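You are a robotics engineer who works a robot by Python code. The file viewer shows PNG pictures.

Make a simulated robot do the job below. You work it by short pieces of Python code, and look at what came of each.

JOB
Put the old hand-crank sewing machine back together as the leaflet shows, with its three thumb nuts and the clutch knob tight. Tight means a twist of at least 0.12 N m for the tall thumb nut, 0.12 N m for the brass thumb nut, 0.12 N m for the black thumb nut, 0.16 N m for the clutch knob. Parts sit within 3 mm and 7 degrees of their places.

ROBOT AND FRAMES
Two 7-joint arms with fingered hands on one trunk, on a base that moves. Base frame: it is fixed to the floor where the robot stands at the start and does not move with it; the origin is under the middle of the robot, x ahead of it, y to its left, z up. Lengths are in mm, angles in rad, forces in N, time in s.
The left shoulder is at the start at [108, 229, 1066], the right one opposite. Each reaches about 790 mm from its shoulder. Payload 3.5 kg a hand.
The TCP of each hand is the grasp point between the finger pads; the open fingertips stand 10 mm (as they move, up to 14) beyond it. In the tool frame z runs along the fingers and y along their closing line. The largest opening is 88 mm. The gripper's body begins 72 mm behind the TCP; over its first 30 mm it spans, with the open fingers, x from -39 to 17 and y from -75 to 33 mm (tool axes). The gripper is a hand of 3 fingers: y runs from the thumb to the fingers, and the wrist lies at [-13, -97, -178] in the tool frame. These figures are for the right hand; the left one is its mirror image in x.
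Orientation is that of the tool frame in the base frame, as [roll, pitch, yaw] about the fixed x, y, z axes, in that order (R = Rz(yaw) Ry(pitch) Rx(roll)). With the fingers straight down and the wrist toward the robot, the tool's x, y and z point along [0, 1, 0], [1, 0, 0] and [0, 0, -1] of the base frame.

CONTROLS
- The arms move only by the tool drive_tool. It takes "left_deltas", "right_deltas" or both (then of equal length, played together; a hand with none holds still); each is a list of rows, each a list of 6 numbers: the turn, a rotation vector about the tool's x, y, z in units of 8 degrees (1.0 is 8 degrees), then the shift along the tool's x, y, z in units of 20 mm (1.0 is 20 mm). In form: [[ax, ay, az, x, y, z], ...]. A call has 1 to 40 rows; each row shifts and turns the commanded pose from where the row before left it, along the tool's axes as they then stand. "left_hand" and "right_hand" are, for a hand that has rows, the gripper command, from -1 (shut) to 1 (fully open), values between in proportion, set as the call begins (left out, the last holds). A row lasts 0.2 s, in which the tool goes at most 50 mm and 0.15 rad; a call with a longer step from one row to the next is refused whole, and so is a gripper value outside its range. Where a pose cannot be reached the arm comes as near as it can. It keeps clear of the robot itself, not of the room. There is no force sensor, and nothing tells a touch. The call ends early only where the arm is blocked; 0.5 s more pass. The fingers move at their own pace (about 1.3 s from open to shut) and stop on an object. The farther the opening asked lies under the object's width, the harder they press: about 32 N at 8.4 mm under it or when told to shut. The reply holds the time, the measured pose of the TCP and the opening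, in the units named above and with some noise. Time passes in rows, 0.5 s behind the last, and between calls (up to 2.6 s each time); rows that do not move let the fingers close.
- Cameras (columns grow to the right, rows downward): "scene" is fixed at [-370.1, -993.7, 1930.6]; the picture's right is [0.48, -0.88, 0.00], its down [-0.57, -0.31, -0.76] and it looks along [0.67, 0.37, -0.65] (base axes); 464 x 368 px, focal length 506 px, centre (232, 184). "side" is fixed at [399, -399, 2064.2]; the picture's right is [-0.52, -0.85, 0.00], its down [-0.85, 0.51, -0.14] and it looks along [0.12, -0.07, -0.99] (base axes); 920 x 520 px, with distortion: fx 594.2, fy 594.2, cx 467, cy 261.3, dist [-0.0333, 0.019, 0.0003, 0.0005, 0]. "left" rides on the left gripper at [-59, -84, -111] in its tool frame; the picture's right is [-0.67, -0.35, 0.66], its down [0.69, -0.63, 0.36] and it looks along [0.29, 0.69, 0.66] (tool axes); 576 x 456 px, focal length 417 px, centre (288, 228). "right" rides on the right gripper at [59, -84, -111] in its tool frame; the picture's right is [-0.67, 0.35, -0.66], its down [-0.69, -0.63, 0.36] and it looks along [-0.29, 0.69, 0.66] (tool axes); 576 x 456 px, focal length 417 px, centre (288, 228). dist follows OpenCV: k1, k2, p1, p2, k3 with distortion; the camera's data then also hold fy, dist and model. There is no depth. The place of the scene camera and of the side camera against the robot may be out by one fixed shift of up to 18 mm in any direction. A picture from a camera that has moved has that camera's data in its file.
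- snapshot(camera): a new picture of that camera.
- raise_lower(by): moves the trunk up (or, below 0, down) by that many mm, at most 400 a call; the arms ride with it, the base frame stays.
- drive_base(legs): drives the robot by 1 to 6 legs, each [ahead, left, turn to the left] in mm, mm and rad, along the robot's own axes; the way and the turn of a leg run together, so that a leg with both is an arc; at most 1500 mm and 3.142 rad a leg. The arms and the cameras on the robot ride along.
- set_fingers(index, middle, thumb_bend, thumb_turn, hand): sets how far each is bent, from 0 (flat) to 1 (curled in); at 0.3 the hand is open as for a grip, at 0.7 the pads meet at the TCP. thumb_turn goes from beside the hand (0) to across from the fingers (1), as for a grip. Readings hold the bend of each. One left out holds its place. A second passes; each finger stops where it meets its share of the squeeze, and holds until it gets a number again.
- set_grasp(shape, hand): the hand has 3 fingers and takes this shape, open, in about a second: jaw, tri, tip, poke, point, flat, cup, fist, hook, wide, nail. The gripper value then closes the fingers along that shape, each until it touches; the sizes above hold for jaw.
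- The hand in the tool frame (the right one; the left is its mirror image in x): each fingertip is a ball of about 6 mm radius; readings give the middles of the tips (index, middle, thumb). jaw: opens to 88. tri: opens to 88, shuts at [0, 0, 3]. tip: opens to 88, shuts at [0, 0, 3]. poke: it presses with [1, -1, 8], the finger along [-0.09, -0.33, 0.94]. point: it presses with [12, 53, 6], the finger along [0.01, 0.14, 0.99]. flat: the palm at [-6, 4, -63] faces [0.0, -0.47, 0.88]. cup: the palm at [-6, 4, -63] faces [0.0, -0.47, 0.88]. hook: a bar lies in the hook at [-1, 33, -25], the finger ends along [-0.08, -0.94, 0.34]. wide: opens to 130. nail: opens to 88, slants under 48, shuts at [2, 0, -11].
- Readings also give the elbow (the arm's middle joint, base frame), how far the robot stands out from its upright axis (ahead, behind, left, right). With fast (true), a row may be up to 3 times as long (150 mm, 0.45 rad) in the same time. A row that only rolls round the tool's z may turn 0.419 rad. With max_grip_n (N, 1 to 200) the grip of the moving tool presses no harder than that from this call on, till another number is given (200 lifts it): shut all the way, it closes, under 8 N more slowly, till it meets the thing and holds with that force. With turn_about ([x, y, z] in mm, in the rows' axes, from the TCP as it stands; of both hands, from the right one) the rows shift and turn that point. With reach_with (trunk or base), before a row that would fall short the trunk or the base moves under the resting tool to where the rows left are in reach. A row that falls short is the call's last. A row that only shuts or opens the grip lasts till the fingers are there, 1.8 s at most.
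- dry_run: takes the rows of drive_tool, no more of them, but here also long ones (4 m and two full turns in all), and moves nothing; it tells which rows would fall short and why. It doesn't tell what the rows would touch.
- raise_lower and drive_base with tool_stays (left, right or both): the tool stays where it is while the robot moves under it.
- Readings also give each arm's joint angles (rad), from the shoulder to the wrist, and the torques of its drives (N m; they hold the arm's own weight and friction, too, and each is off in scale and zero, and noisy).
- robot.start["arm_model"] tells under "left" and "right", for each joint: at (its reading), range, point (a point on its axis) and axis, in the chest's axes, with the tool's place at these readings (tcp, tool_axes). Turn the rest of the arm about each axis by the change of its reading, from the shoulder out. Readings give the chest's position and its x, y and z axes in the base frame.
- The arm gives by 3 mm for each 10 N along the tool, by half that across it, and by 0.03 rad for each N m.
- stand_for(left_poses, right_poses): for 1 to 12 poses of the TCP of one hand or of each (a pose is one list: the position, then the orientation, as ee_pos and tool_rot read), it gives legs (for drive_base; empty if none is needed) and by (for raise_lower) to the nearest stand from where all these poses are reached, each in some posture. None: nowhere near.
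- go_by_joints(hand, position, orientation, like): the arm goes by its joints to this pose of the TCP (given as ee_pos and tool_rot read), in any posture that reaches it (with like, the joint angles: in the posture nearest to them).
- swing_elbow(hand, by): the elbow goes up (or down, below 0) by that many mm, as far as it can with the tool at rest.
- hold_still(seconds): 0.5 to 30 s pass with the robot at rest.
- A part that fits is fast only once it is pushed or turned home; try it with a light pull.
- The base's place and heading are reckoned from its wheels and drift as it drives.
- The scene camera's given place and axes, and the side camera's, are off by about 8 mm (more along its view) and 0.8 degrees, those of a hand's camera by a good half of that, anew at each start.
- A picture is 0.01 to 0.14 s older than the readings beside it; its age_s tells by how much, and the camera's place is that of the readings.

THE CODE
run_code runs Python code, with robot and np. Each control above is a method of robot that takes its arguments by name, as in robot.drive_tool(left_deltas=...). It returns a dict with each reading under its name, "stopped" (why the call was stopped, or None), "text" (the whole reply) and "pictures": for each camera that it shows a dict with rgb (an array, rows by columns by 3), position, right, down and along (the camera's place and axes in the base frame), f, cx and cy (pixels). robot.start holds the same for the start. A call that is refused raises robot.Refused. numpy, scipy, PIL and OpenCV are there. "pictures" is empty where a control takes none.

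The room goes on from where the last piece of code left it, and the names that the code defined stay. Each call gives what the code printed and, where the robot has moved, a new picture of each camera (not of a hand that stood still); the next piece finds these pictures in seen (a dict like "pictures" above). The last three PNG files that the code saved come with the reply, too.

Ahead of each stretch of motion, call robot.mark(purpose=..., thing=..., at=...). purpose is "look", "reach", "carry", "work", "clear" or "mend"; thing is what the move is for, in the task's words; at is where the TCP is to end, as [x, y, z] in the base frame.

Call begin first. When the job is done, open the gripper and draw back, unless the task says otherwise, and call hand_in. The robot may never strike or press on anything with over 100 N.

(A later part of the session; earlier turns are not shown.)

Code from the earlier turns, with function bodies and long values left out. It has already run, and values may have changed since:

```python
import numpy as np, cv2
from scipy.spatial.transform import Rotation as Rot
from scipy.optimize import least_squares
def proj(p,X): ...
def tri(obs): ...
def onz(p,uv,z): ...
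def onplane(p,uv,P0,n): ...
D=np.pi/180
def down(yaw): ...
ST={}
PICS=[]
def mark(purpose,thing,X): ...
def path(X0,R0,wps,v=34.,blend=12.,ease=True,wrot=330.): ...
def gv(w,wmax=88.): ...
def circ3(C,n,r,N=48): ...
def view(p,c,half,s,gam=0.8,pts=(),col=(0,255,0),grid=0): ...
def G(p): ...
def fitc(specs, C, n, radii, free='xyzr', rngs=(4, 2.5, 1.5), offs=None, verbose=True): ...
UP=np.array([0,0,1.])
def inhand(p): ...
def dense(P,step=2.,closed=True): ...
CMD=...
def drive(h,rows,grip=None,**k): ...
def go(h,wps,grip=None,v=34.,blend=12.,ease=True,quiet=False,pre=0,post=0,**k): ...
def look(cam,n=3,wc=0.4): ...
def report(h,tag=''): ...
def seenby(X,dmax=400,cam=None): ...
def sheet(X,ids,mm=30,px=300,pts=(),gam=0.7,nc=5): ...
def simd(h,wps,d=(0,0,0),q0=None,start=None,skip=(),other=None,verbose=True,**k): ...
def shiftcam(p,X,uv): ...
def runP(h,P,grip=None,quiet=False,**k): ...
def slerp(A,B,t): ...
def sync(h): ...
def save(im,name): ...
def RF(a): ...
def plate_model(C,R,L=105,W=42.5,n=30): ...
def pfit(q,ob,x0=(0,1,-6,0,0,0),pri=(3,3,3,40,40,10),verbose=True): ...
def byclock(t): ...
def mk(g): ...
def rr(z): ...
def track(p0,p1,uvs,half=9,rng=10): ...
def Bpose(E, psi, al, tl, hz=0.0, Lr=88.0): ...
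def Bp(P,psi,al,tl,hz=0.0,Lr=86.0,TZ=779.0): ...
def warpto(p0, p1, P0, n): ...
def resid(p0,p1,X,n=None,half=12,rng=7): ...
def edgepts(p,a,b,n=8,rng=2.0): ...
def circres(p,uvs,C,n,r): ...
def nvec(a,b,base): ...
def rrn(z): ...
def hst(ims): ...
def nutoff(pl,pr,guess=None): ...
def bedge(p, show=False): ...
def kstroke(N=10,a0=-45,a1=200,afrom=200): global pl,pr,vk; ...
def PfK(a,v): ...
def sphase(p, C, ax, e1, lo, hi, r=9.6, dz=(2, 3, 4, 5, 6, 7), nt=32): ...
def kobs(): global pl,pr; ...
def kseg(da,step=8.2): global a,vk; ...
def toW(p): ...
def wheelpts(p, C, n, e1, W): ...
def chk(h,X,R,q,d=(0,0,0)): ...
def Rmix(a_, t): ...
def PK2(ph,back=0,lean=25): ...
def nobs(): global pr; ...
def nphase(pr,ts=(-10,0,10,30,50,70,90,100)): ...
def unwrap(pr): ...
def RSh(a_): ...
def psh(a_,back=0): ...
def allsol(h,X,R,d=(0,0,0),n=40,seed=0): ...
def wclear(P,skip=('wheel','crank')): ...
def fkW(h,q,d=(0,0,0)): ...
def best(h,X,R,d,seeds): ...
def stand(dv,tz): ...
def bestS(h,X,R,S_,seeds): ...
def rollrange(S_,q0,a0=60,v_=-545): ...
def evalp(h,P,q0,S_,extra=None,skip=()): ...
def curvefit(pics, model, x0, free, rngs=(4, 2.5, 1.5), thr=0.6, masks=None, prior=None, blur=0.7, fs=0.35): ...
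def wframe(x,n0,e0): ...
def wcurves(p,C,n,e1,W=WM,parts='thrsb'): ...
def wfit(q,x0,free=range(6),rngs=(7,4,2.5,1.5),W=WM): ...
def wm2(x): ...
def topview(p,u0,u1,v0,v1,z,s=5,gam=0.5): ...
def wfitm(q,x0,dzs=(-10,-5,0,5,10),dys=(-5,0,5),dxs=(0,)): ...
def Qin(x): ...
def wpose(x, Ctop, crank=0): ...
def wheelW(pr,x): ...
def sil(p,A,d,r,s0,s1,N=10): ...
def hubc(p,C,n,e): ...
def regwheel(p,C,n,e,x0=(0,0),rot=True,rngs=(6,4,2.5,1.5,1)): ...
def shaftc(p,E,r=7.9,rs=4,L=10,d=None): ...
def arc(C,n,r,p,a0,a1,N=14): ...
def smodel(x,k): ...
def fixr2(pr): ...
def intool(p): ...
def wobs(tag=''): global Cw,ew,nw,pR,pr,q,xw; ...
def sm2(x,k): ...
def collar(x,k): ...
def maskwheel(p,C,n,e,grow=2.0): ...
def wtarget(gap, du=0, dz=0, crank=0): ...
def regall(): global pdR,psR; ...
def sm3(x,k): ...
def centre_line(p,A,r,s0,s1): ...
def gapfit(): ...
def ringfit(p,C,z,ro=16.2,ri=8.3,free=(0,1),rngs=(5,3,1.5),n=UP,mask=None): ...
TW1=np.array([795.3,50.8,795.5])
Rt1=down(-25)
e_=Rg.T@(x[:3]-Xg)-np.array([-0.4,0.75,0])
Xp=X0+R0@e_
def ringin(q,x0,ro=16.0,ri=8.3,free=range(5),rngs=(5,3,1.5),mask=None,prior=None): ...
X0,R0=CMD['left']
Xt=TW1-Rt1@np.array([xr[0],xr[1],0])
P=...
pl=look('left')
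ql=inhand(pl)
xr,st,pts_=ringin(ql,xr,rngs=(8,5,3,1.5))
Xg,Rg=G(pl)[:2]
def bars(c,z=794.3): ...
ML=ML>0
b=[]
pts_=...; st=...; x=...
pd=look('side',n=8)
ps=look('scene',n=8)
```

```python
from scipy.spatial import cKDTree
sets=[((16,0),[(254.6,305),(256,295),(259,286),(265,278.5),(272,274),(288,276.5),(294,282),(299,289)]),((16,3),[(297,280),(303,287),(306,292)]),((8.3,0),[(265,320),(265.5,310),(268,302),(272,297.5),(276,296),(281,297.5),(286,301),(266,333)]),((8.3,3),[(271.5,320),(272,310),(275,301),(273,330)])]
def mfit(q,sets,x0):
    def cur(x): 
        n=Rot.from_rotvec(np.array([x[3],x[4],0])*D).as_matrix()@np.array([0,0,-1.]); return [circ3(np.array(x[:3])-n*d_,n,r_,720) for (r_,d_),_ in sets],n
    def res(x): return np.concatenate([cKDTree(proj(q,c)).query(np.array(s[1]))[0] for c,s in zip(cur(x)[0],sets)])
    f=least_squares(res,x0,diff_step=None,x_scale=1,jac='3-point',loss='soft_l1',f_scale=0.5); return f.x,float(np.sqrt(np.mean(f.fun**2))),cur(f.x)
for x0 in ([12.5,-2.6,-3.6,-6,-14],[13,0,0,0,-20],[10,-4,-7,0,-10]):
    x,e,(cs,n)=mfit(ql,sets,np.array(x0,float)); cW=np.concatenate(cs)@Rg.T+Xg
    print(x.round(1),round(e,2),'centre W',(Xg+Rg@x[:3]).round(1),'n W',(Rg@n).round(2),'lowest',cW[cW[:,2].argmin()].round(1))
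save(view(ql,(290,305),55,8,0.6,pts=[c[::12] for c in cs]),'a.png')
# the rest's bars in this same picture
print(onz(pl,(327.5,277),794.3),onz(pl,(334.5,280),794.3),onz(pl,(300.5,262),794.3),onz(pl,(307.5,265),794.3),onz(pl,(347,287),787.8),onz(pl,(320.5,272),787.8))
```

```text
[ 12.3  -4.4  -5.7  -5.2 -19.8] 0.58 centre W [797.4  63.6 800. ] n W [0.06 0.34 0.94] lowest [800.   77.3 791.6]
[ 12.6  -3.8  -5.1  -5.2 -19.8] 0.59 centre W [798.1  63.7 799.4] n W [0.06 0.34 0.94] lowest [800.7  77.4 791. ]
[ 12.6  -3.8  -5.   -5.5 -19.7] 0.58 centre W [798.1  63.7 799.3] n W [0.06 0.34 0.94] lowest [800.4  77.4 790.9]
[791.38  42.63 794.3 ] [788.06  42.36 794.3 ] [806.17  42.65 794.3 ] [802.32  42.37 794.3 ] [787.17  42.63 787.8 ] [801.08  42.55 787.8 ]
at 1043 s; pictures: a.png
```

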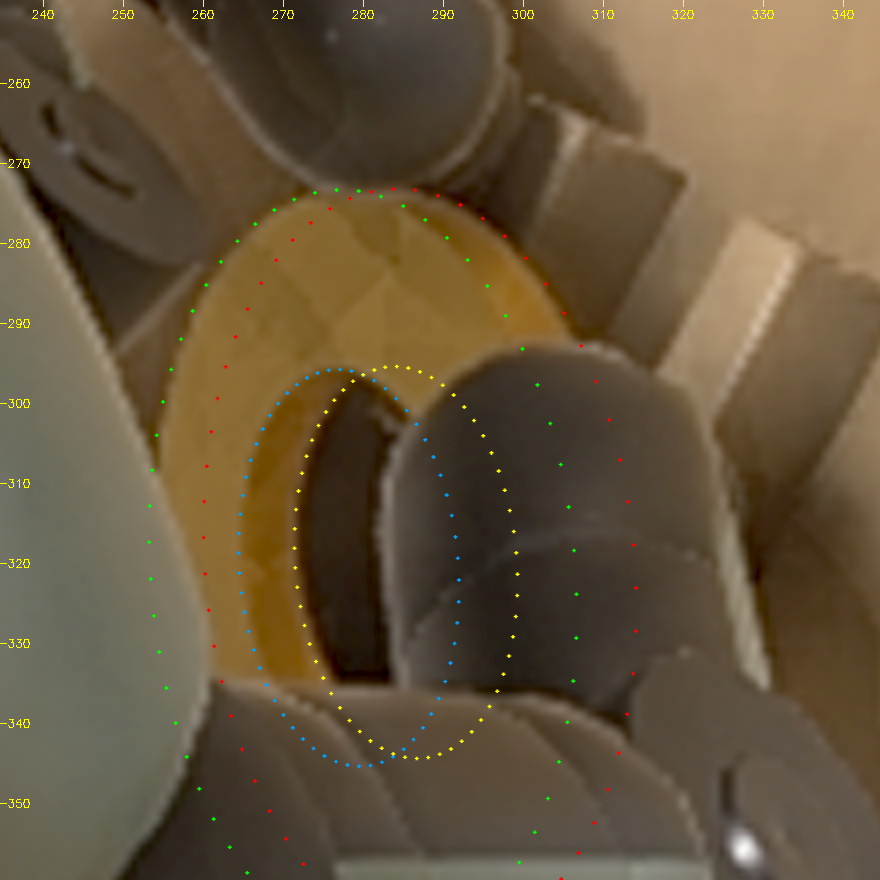

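```python
X0,R0=CMD['left']; TW1=np.array([796.8,50.5,794.3])
mark('mend','brass washer',X0+[-1.5,-15,-3])
runP('left',[(X0+[-1.5,-15,1.5],R0),(X0+[-1.5,-15,-2.5],R0)])
pl=look('left'); ql=inhand(pl); Xg,Rg=G(pl)[:2]; print(ST['left_width'],ST['left_fingertips'])
save(view(pl,(290,305),65,7,0.6,pts=[bars(TW1),circ3(TW1+[0,0,3],UP,16)]),'a.png')
```

```text
left t 1044.3 cmd [795.1  35.8 791.5] rd [-1.4 -0.6 -0.9] G [-1.3 -0.3  0.8] rot [0.1 0.1 0. ] w 0.0 F [ 1.3 -1.5 -2.8] t567 [-0.04  0.08  0.01]
     q [ 0.68  1.47 -1.31  2.39  0.43 -0.9   1.5 ]
0.0 [[-3.4, 2.6, -10.0], [7.0, -3.3, -40.3], [-1.8, -5.4, -10.9]]
at 1044 s; pictures: scene, left, side, a.png
```

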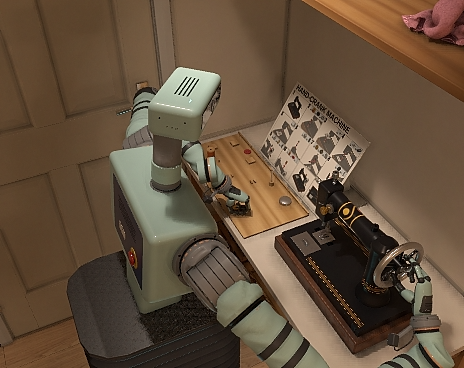

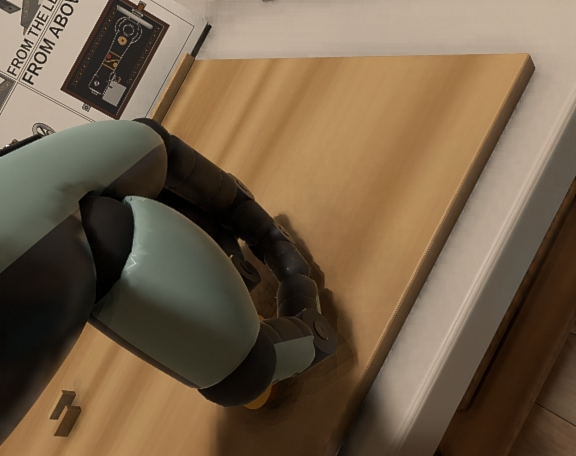

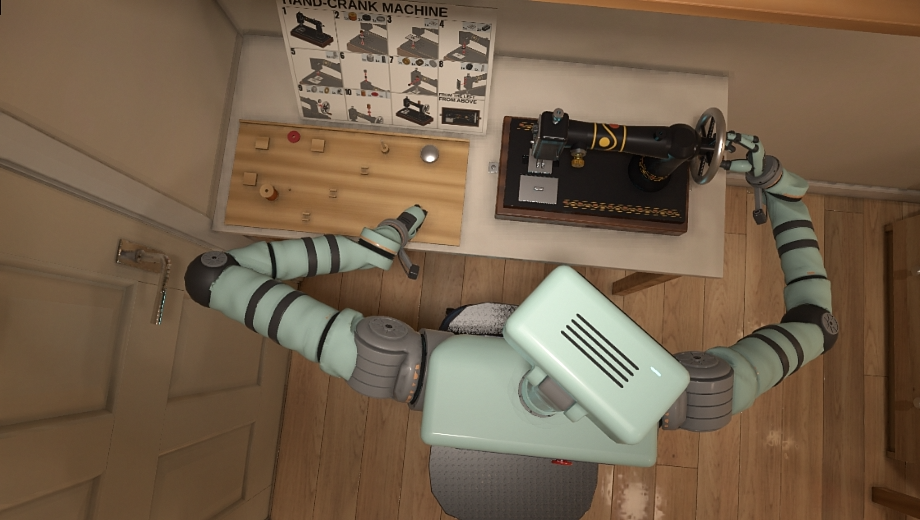

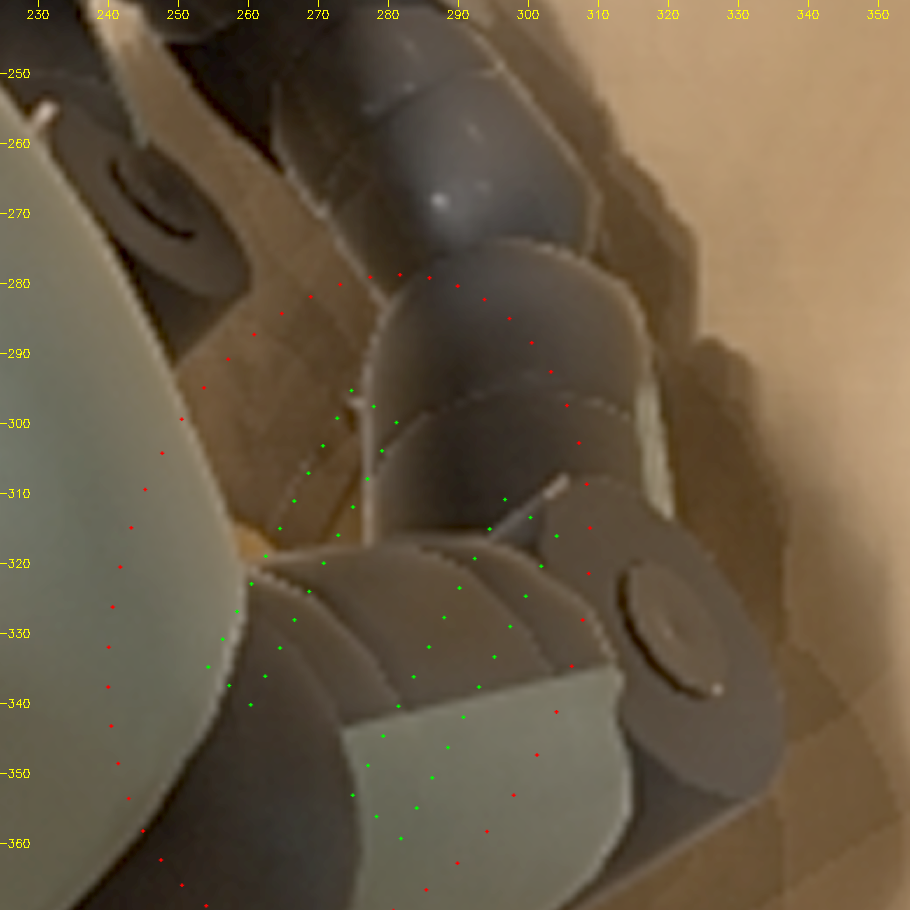

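```python
X0,R0=CMD['left']; Rn=down(-10)
P,Q=simd('left',[(X0+[0,5,9],R0),((799,67,800),Rn)],v=12,skip=('board','table'))
go('left',[(X0+[0,5,9],R0),((799,67,800),Rn)],grip=gv(36),v=12,max_grip_n=6)
pl=look('left'); ql=inhand(pl); Xg,Rg=G(pl)[:2]; print(ST['left_width'],ST['left_fingertips'])
save(view(pl,(310,300),65,7,0.6,pts=[bars(TW1)]),'a.png')
```

```text
left rows 11 err 0.1 dq 0.04 m 0.1 min|q6| 0.89 q [ 0.63  1.51 -1.25  2.41  0.47 -1.06  1.76] elb [ 604.  324. 1122.] 
    clear [] 
left t 1046.7 cmd [799.  67. 800.] rd [-0.9 -1.1 -1.1] G [-0.   0.8 -1.8] rot [-0.1 -0.  -0.2] w 36.7 F [ 1.9 -1.4 -3.3] t567 [ 0.01 -0.04  0.  ]
     elb [ 602.  325. 1123.] q [ 0.61  1.52 -1.24  2.42  0.45 -1.05  1.76]
36.7 [[-1.0, 23.3, -10.8], [6.8, -2.7, -39.3], [-1.0, -24.2, -12.1]]
at 1047 s; pictures: scene, left, side, a.png
```

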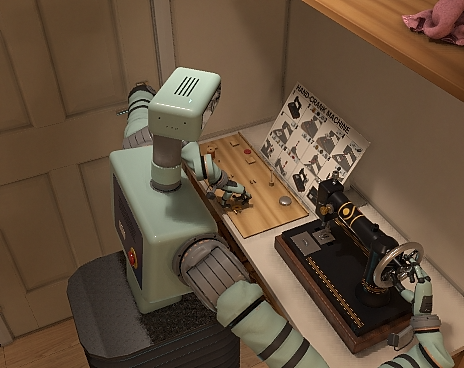

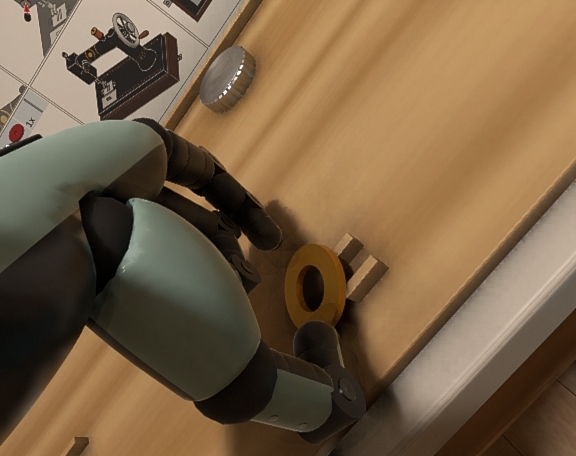

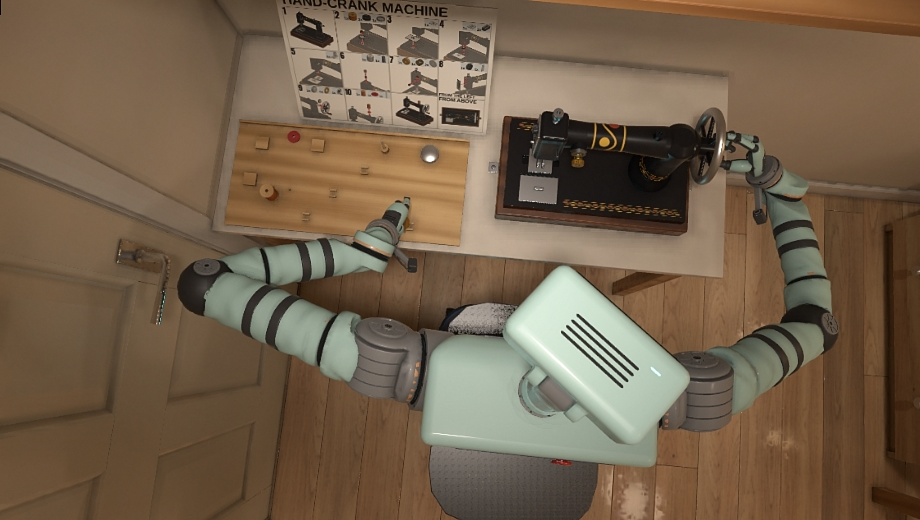

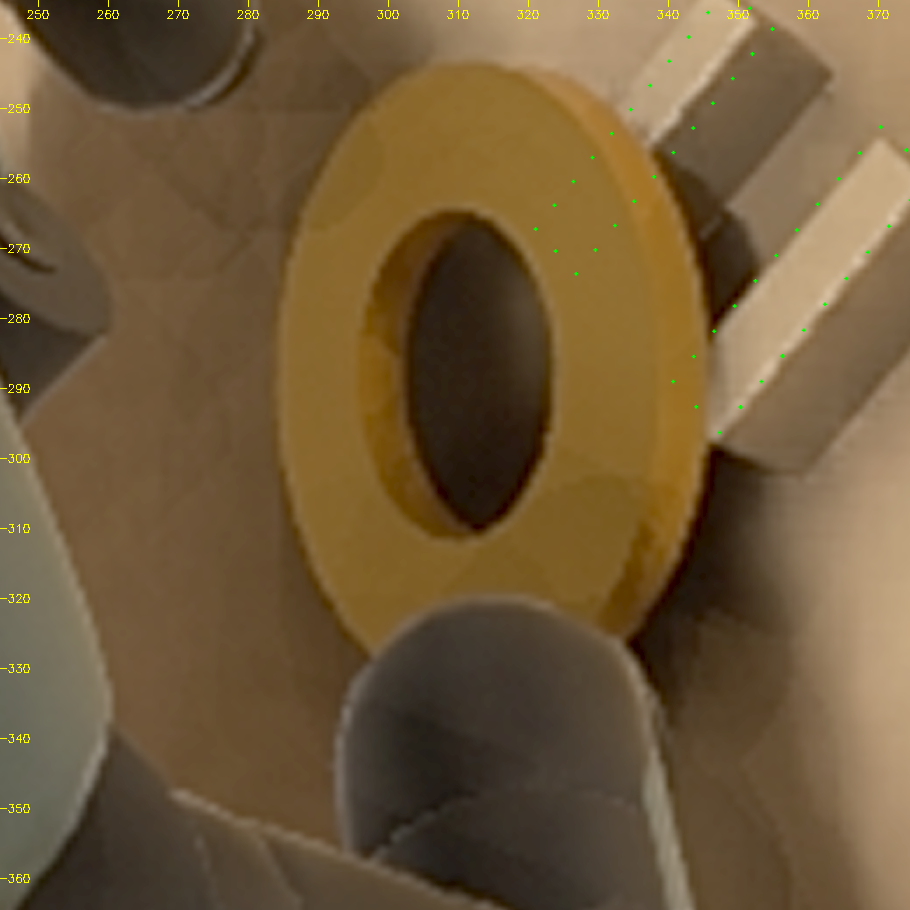

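```python
def washer_curves(q,x,ro=16.0,ri=8.3,t=3.0):
    n=Rot.from_rotvec(np.array([x[3],x[4],0])*D).as_matrix()@np.array([0,0,-1.]); C=np.array(x[:3])
    return [circ3(C,n,ro,72),circ3(C,n,ri,48),arc(C-n*t,n,ro,q,-70,70,24),arc(C-n*t,n,ri,q,120,240,14)]
ML=np.zeros((456,576),np.uint8); cv2.fillPoly(ML,[np.array([(292,335),(297,324),(314,317),(332,322),(345,345),(345,400),(292,400)])],1); ML=ML>0
b=[]
for z0 in (0,3,6):
    C0=onplane(ql,(310,288),np.array([0,0,z0]),UP)
    x,st,E=curvefit([ql],lambda x,k:washer_curves(ql,x),[*C0,-3,-18],range(5),rngs=(4,2.5,1.2),masks=[ML],thr=0.3); b.append((st[0]/(0.3+st[1]),x,st))
b.sort(key=lambda t:-t[0])
for t in b: n=Rot.from_rotvec(np.array([t[1][3],t[1][4],0])*D).as_matrix()@np.array([0,0,-1.]); print(t[1].round(2),t[2],(Xg+Rg@t[1][:3]).round(1),(Rg@n).round(2))
xr=b[0][1]
print(onz(pl,(370.5,254),794.3),onz(pl,(346.5,297.5),794.3),onz(pl,(352.5,237),794.3),onz(pl,(359,302),787.8))
save(view(ql,(310,290),55,8,0.6,pts=[np.concatenate(washer_curves(ql,xr))]),'a.png')
```

```text
[ -0.22   2.68   2.15  -2.64 -19.63] (136, 0.18) [801.3  66.2 797. ] [0.01 0.34 0.94]
[ -0.19   2.74   2.22  -2.68 -19.6 ] (136, 0.19) [801.4  66.2 796.9] [0.01 0.34 0.94]
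[ -0.18   2.75   2.24  -2.68 -19.57] (136, 0.19) [801.4  66.2 796.9] [0.01 0.34 0.94]
[791.9  42.8 794.3] [788.24  58.98 794.3 ] [802.61  42.63 794.3 ] [787.75  58.42 787.8 ]
at 1047 s; pictures: a.png
```

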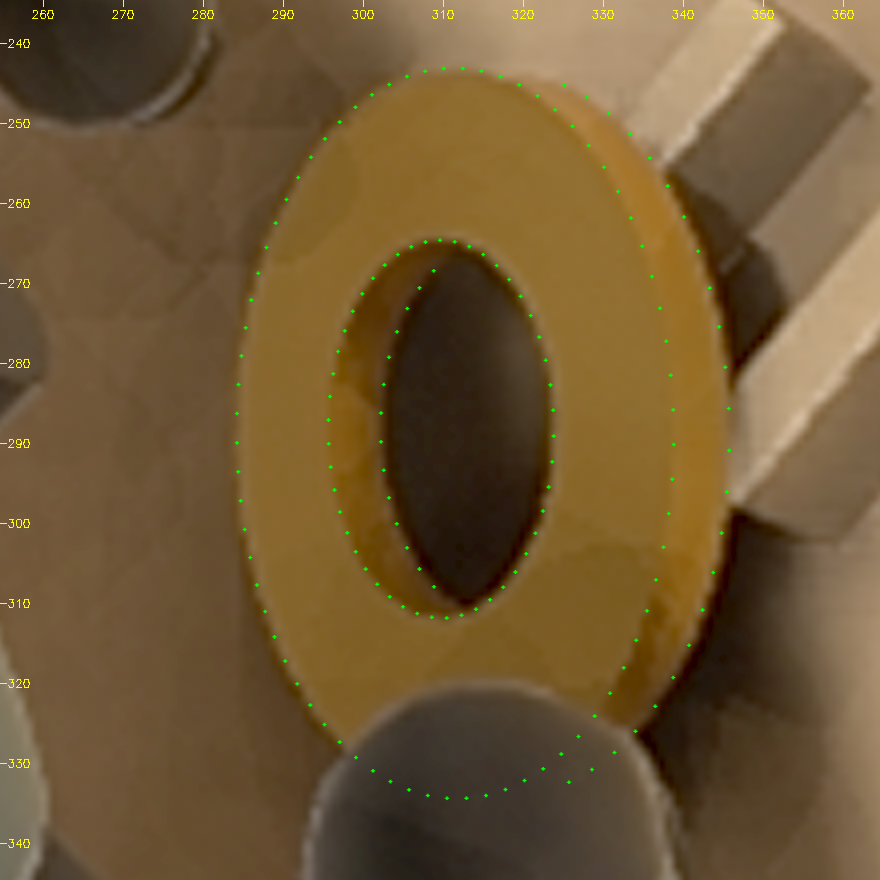

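```python
TW1=np.array([797.1,50.8,794.3]); X0,R0=CMD['left']
mark('mend','brass washer',TW1+[0,0,-3])
d_=R0@np.array([0.8,2.2,9.4]); runP('left',[(X0+d_*t,R0) for t in (0.35,0.75,1)],quiet=True)
drive('left',[[0]*6],grip=-1,max_grip_n=5); print(sync('left'),ST['left_width'],ST['left_fingertips'])
pl=look('left'); ql=inhand(pl); Xg,Rg=G(pl)[:2]
ML=np.zeros((456,576),np.uint8); cv2.fillPoly(ML,[np.array([(288,330),(293,316),(312,306),(332,312),(345,345),(345,400),(288,400)])],1); cv2.circle(ML,(270,242),20,1,-1); ML=ML>0
xr,st,E=curvefit([ql],lambda x,k:washer_curves(ql,x),[-1,0,-7.3,xr[3],xr[4]],range(5),rngs=(7,4,2.5,1.2),masks=[ML],thr=0.3); print(xr.round(2),st,(Xg+Rg@xr[:3]).round(1))
save(view(ql,(300,290),55,8,0.6,pts=[np.concatenate(washer_curves(ql,xr))]),'a.png')
```

```text
(array([ 0.2,  0.3, -0.3]), array([-0. , -0. ,  0.1])) 25.2 [[-1.1, 18.8, -9.8], [6.7, -2.9, -44.1], [-1.3, -19.9, -10.9]]
[ -1.52  -1.02  -6.48  -1.98 -20.48] (119, 0.18) [799.7  66.2 796.5]
at 1049 s; pictures: scene, left, side, a.png
```

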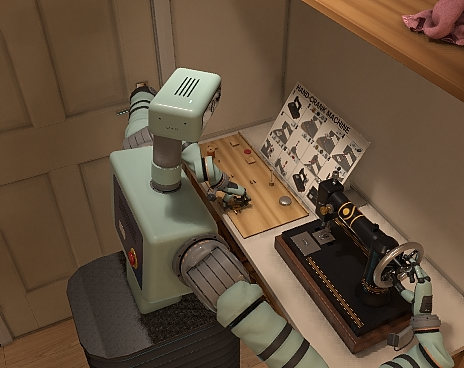

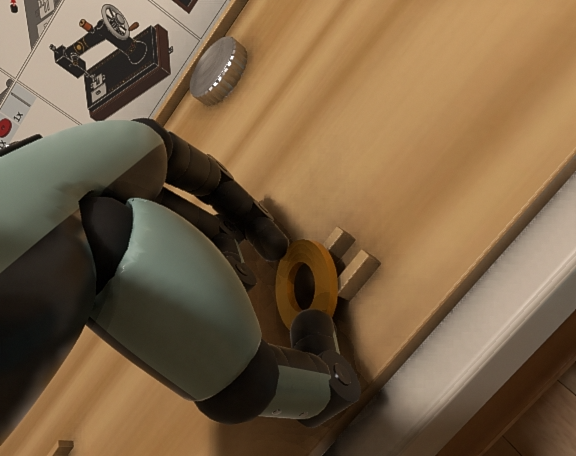

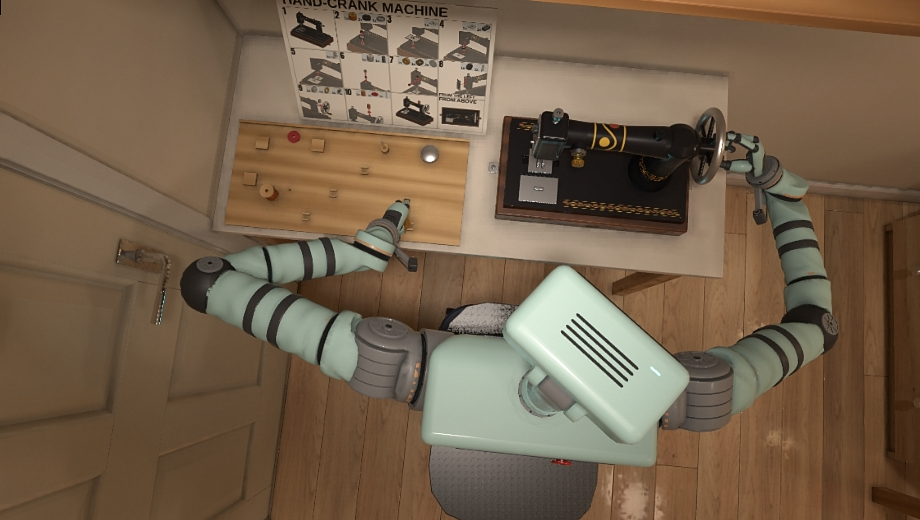

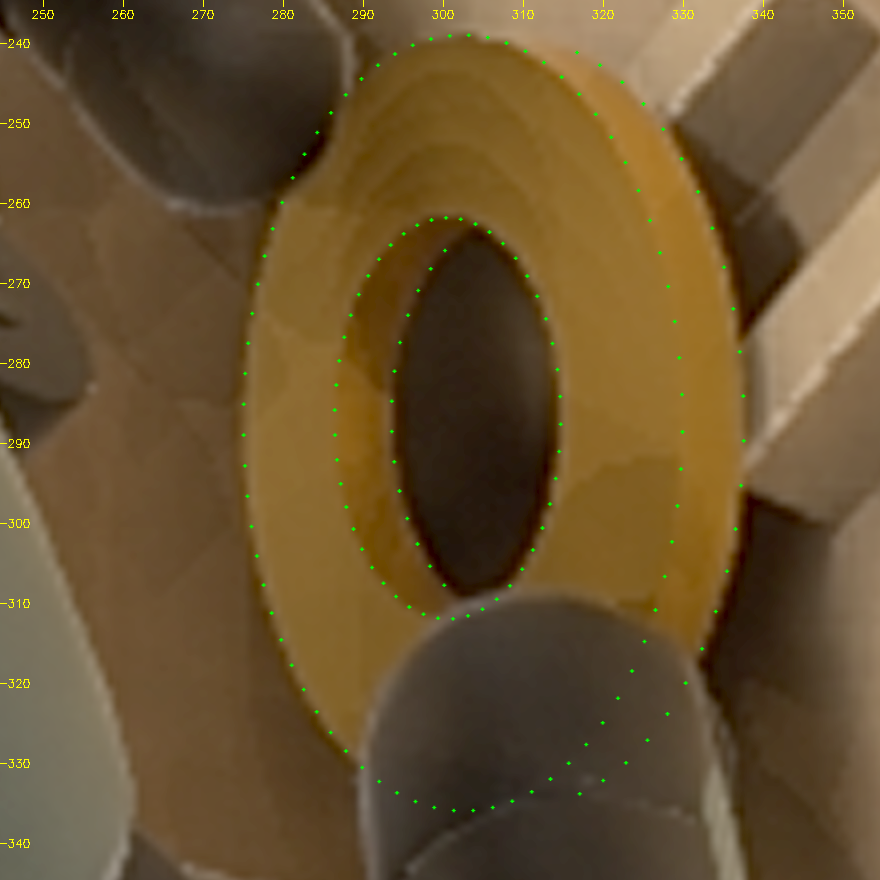

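```python
X0,R0=CMD['left']; d_=np.array([-2.6,-14.4,0])
runP('left',[(X0+d_*t+[0,0,z_],R0) for t,z_ in ((0.1,3.5),(0.5,5.5),(0.95,4.5),(1,1.3))],quiet=True)
pl=look('left'); ql=inhand(pl); Xg,Rg=G(pl)[:2]
x1,st,E=curvefit([ql],lambda x,k:washer_curves(ql,x),[-1.5,-1,-6.5,-2,-5],range(5),rngs=(9,6,4,2.5,1.2),masks=[ML],thr=0.3); print(x1.round(2),st,(Xg+Rg@x1[:3]).round(1),ST['left_width'])
save(view(pl,(300,290),55,8,0.6,pts=[np.concatenate(washer_curves(ql,x1))@Rg.T+Xg,bars(TW1)]),'a.png')
```

```text
[-5.22 -1.7  -6.79 -0.1   0.43] (127, 0.19) [796.2  48.2 799. ] 24.8
at 1050 s; pictures: scene, left, side, a.png
```

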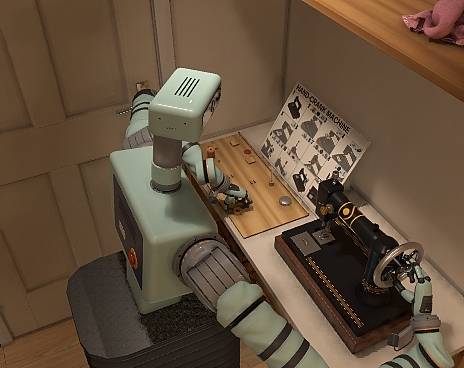

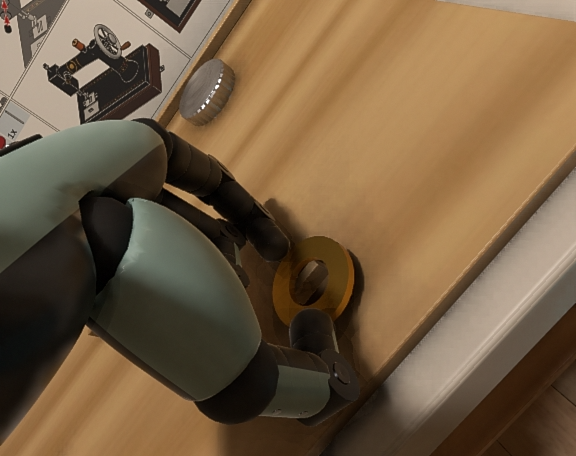

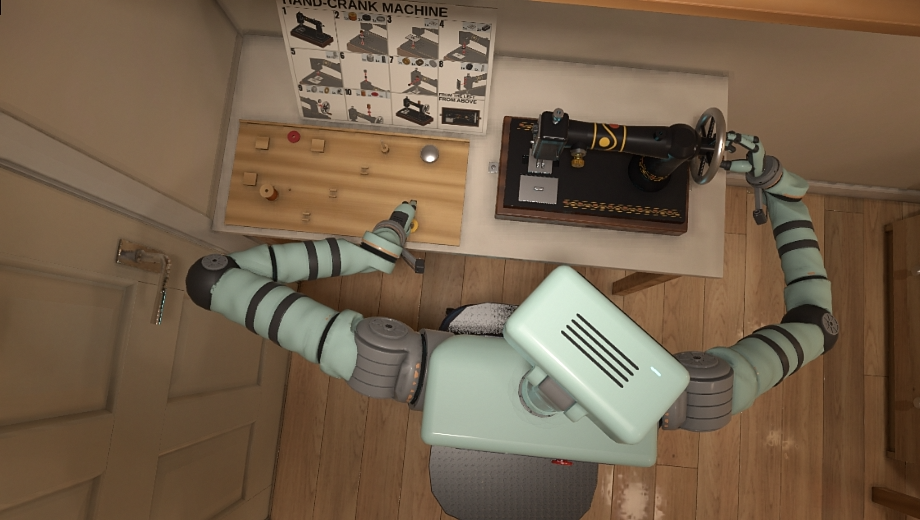

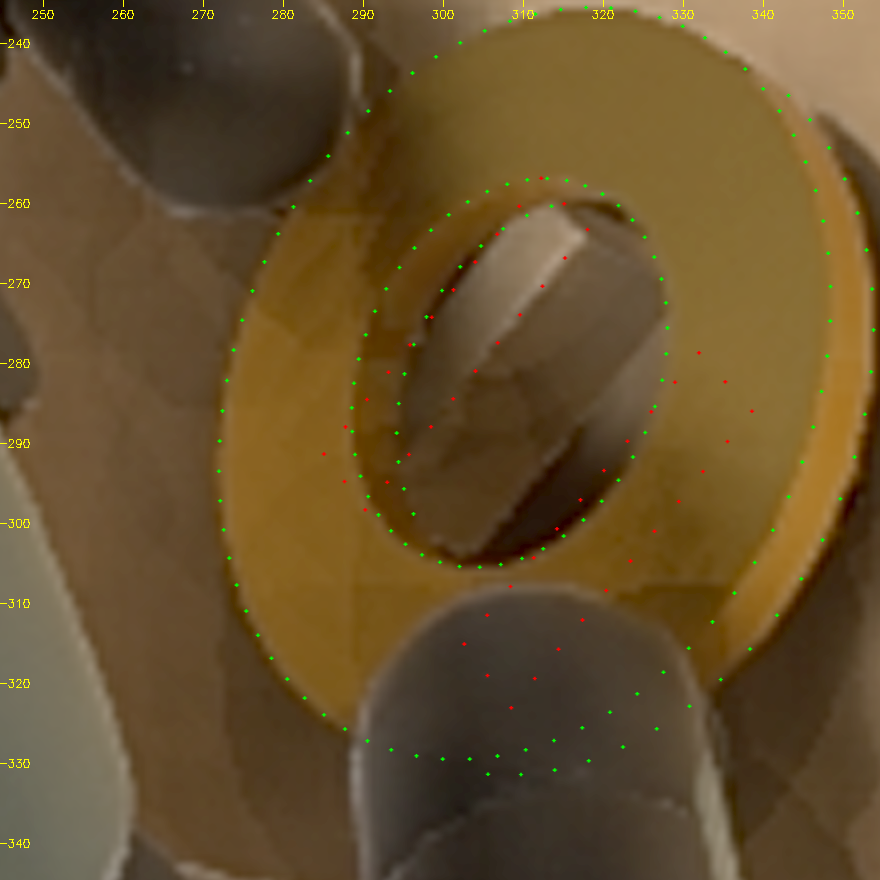

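```python
mark('clear','brass washer',CMD['left'][0]+[0,0,40])
drive('left',[[0]*6],grip=gv(40)); print(sync('left'))
pl=look('left'); ql=inhand(pl); Xg,Rg=G(pl)[:2]
x1,st,E=curvefit([ql],lambda x,k:washer_curves(ql,x),x1,range(5),rngs=(6,4,2.5,1.2),masks=[ML],thr=0.3); CWs=Xg+Rg@x1[:3]; print(x1.round(2),st,CWs.round(1))
# the knob, seen on the way
def knobfit(p,C0):
    def md(x,k):
        C=np.array([x[0],x[1],x[4]]); return [circ3(C,UP,x[2],60),arc(np.array([x[0],x[1],x[3]]),UP,x[2],p,-80,80,30)]
    return curvefit([p],md,[C0[0],C0[1],19,788.5,799],[0,1,2,4],rngs=(4,2.5,1.2),thr=0.4),md
(xk,st,E),md=knobfit(pl,(961,21.5)); print(xk.round(1),st)
save(view(pl,proj(pl,np.array([961,21.5,795])).ravel(),45,9,0.7,pts=[np.concatenate(md(xk,0))]),'a.png')
PI={p['id']:p for p in PICS}
print([s for s in seenby((961,21.5,797),210) if PI[s[0]]['cam'] in('left','right')][:40])
print([s for s in seenby((963.6,121.8,830),230) if PI[s[0]]['cam'] in('left','right')][:40])
```

```text
(array([ 0.3, -0.6, -0.7]), array([ 0.,  0., -0.]))
[-5.42 -1.68 -7.96 -0.22  0.14] (123, 0.18) [796.   48.  799.6]
[965.3  22.5  21.7 788.5 798.2] (80, 0.34)
[(318, [341, 199], 194), (319, [285, 152], 171), (320, [279, 145], 168), (321, [315, 172], 182), (338, [260, 384], 190), (339, [193, 373], 166), (340, [187, 370], 163), (341, [232, 376], 178), (353, [305, 197], 208), (355, [279, 181], 192), (356, [275, 178], 192), (357, [274, 178], 192), (360, [270, 205], 187), (361, [267, 195], 184), (362, [267, 195], 184), (363, [267, 195], 184), (364, [274, 190], 183), (365, [274, 190], 183), (366, [332, 221], 203)]
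[(52, [303, 107], 168), (54, [173, 127], 154), (55, [294, 109], 162), (103, [403, 279], 172), (104, [301, 219], 123), (105, [294, 221], 123), (106, [399, 281], 174), (318, [152, 302], 220), (319, [74, 273], 205), (320, [65, 269], 203), (321, [116, 284], 211), (353, [419, 302], 118), (355, [394, 276], 98), (356, [386, 270], 98), (357, [385, 269], 97), (358, [443, 308], 122), (359, [443, 308], 122), (360, [383, 329], 95), (361, [380, 310], 91), (362, [381, 310], 91), (363, [381, 311], 91), (364, [397, 303], 90), (365, [396, 302], 90), (366, [485, 342], 120), (596, [458, 394], 201), (598, [450, 400], 201), (600, [425, 403], 208), (602, [425, 403], 208), (603, [401, 404], 214), (604, [401, 404], 214), (605, [401, 404], 214), (606, [402, 376], 218), (607, [398, 384], 224), (609, [446, 362], 213), (610, [446, 360], 213), (611, [418, 366], 221), (612, [418, 366], 221), (614, [418, 366], 221), (615, [418, 366], 221)]
at 1052 s; pictures: scene, left, side, a.png
```

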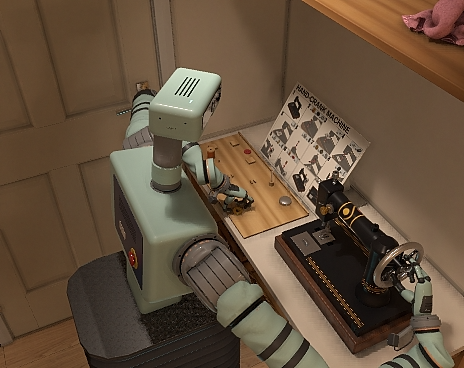

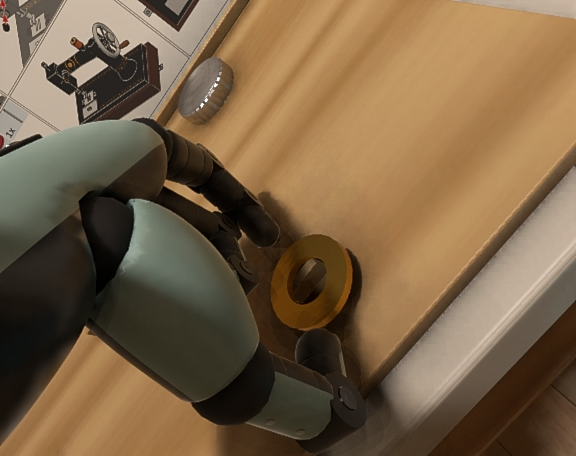

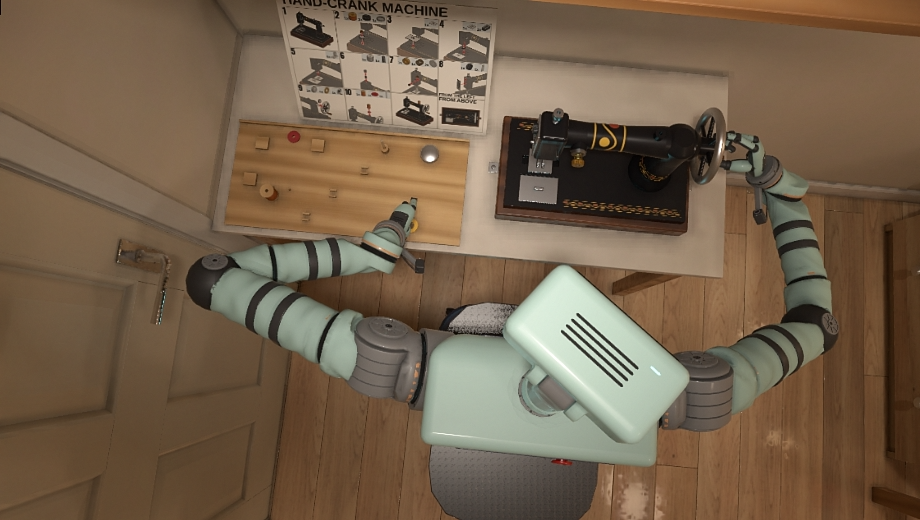

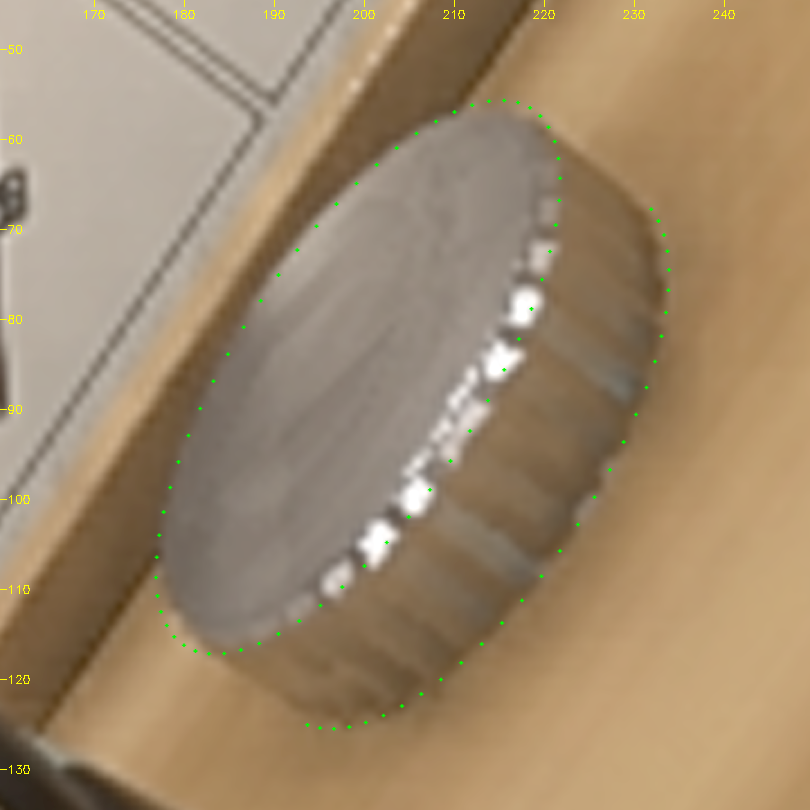

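```python
save(sheet((963,22,796),[319,340,361],mm=30,px=600,nc=3),'a.png')
pq=[p for p in PICS if p['cam']=='right'][-1]; qq=intool(fixr2(pq)); print(pq['st']['right_width'],pq['st']['right_fingertips'])
save(view(qq,(310,290),(130,130),5,0.45,grid=20),'b.png')
PK_=[p for p in PICS if p['cam']=='left' and p['st'].get('left_shape')=='tri' and 33<p['st']['left_width']<50]; print([(p['id'],p['st']['left_width']) for p in PK_])
```

```text
45.7 [[0.1, 29.4, 3.1], [-7.7, -3.4, -40.0], [0.1, -28.7, 1.8]]
[(203, 33.1), (324, 35.8), (343, 35.9), (471, 39.7), (583, 33.3), (595, 33.3), (597, 33.3), (599, 33.3), (601, 33.3), (608, 33.3), (613, 33.3)]
at 1052 s; pictures: a.png, b.png
```

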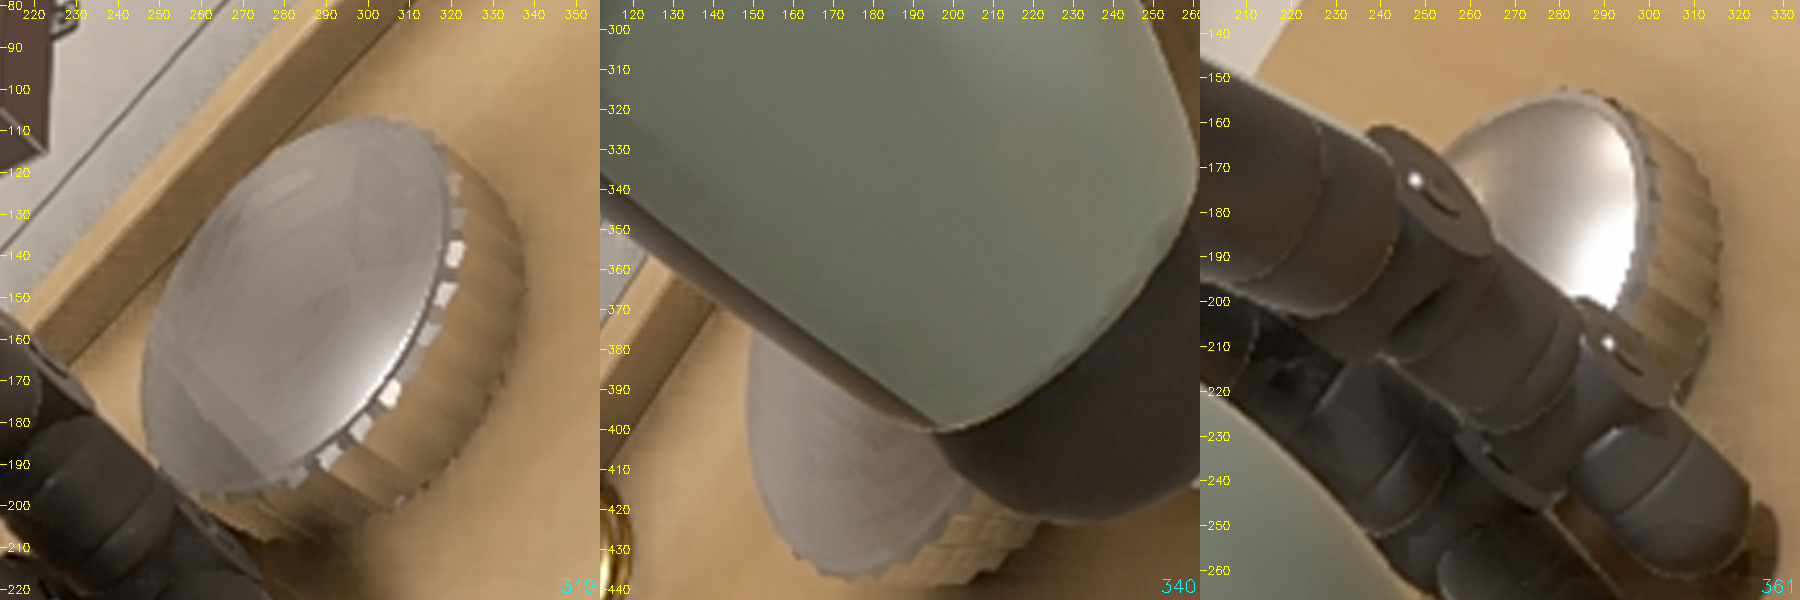

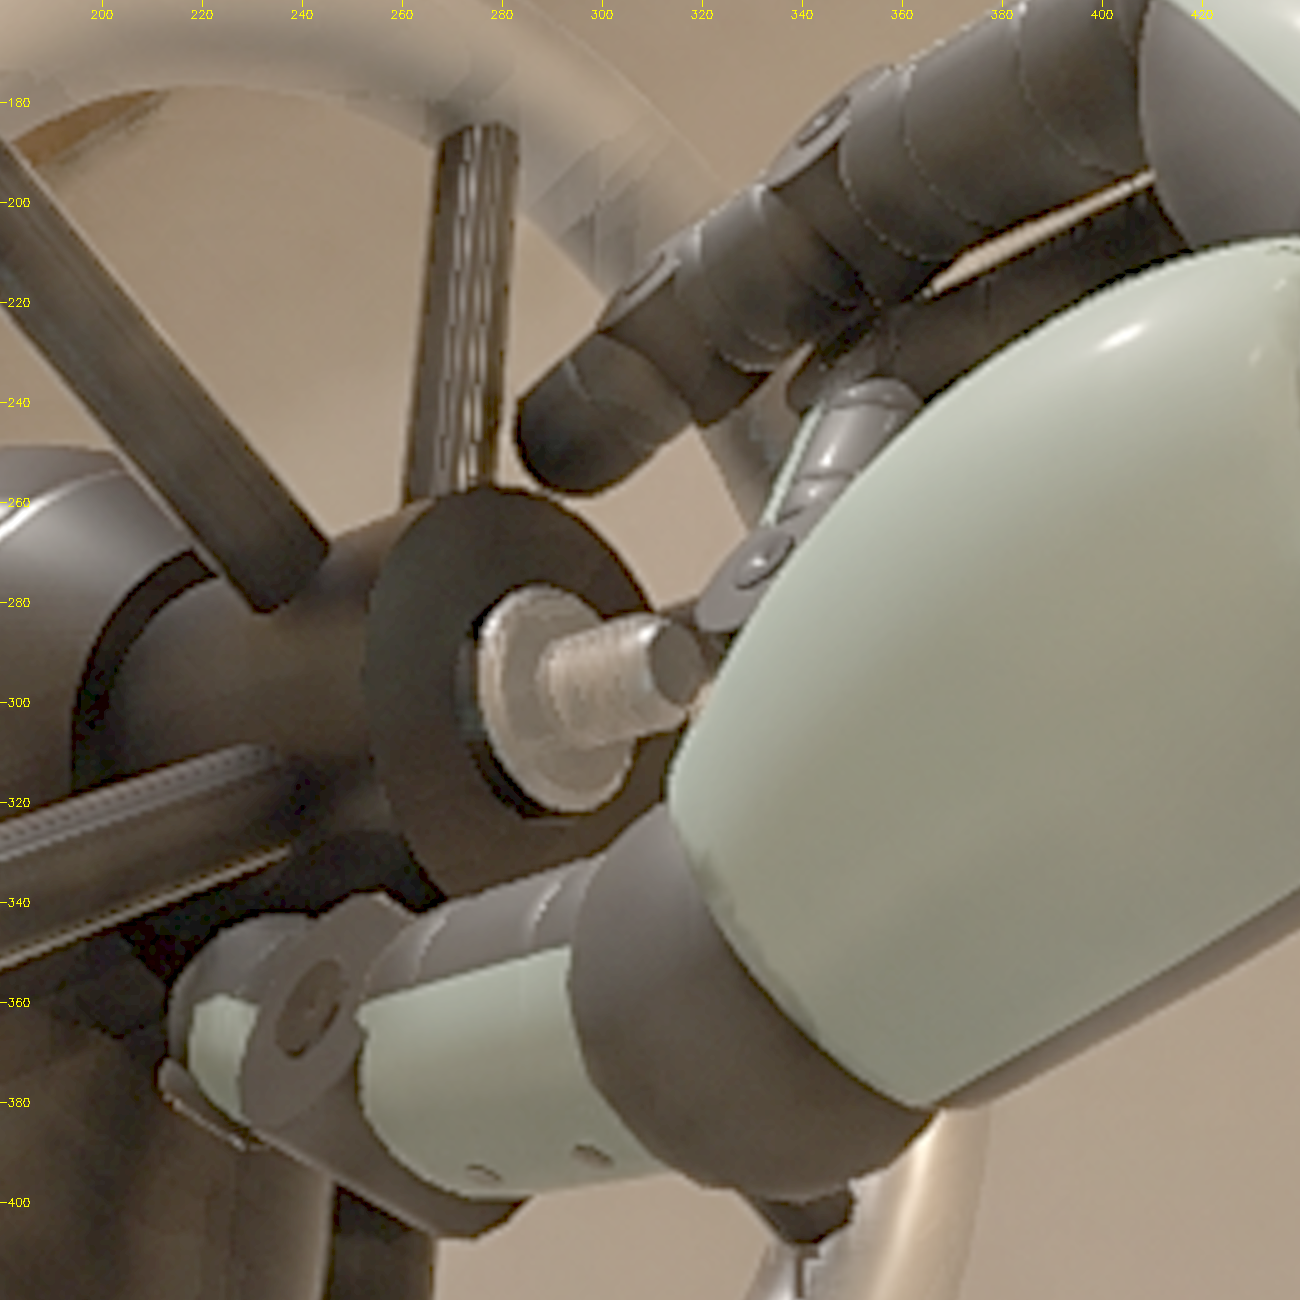

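```python
pL=[p for p in PICS if p['cam']=='left' and abs(p['st']['clock']-1010.9)<0.05][-1]; pRr=[p for p in PICS if p['cam']=='right' and abs(p['st']['clock']-1010.9)<0.05][-1]
pf=fixr2(pRr); 
x_=np.array([-1.36,1.28,-6.59]); f=fitc([(pL,0,{}),(pL,1,{})],onz(pL,(516.5,76.5),834),Rot.from_rotvec(pf['Rg']@np.array([0,9.5,0])*D).as_matrix()@UP,[17,8.3],free='xy',verbose=False)
pLs,e=shiftcam(pL,pf['Xg']+pf['Rg']@x_,proj(pL,f['C']).ravel()); print(e)
qL=dict(pLs,Xg=pf['Xg'],Rg=pf['Rg']); qL=intool(qL); qR=intool(pf)
print('cam L in tool',qL['position'].round())
for nm,uv in (('PIP',(435,97)),('DIP',(459,115)),('thumbIP',(573,30))):
    for xx in (6,8,10): print(nm,xx,onplane(qL,uv,np.array([xx,0,0]),np.array([1.,0,0])).round(1),end=' | ')
    print()
for nm,uv in (('PIP',(344,183)),('DIP',(309,216)),('thumbIP',(241,361))):
    for xx in (6,8,10): print(nm,xx,onplane(qq,uv,np.array([xx,0,0]),np.array([1.,0,0])).round(1),end=' | ')
    print()
save(hst([view(qR,(310,225),(55,55),7,0.45),view(qL,(450,90),(55,55),7,0.5)]),'a.png')
def kmd(p,x):
    C=np.array([x[0],x[1],x[3]+x[4]]); return [arc(C,UP,x[2]-x[5],p,-170,170,60),arc(np.array([x[0],x[1],x[3]]),UP,x[2],p,-80,80,30)]+sil(p,np.array([x[0],x[1],x[3]]),UP,x[2],2,8,4)
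for i in (319,320,361):
    p=PI[i]; o=curvefit([p],lambda x,k:kmd(p,x),[962,21.5,20,788,10.5,0.8],[0,1,2,4],rngs=(4,2.5,1.2),thr=0.4); print(i,o[0].round(1),o[1])
print(tri([(PI[319],(283,149)),(pl,(199,86))]))
```

```text
[ 0.37 -1.89  1.2 ]
cam L in tool [ 148.   -2. -171.]
PIP 6 [  6.   31.5 -27.4] | PIP 8 [  8.   31.1 -29.4] | PIP 10 [ 10.   30.6 -31.4] | 
DIP 6 [ 6.  27.9 -9.2] | DIP 8 [  8.   27.4 -11.5] | DIP 10 [ 10.   27.  -13.8] | 
thumbIP 6 [  6.  -21.8 -22.6] | thumbIP 8 [  8.  -21.6 -24.6] | thumbIP 10 [ 10.  -21.3 -26.7] | 
PIP 6 [  6.   49.7 -24.3] | PIP 8 [  8.   44.4 -27.7] | PIP 10 [ 10.   39.1 -31.2] | 
DIP 6 [ 6.  36.6 -9.1] | DIP 8 [  8.   31.8 -13.1] | DIP 10 [ 10.   27.  -17.1] | 
thumbIP 6 [  6.  -35.1 -12.5] | thumbIP 8 [  8.  -37.2 -16.4] | thumbIP 10 [ 10.  -39.2 -20.3] | 
319 [961.2  22.4  21.  788.   11.    0.8] (74, 0.22)
320 [960.5  22.1  20.9 788.   11.    0.8] (78, 0.21)
361 [961.5  22.6  19.9 788.   11.6   0.8] (63, 0.38)
(array([961.21,  21.5 , 799.03]), array([0.74, 0.74]))
at 1052 s; pictures: a.png
```

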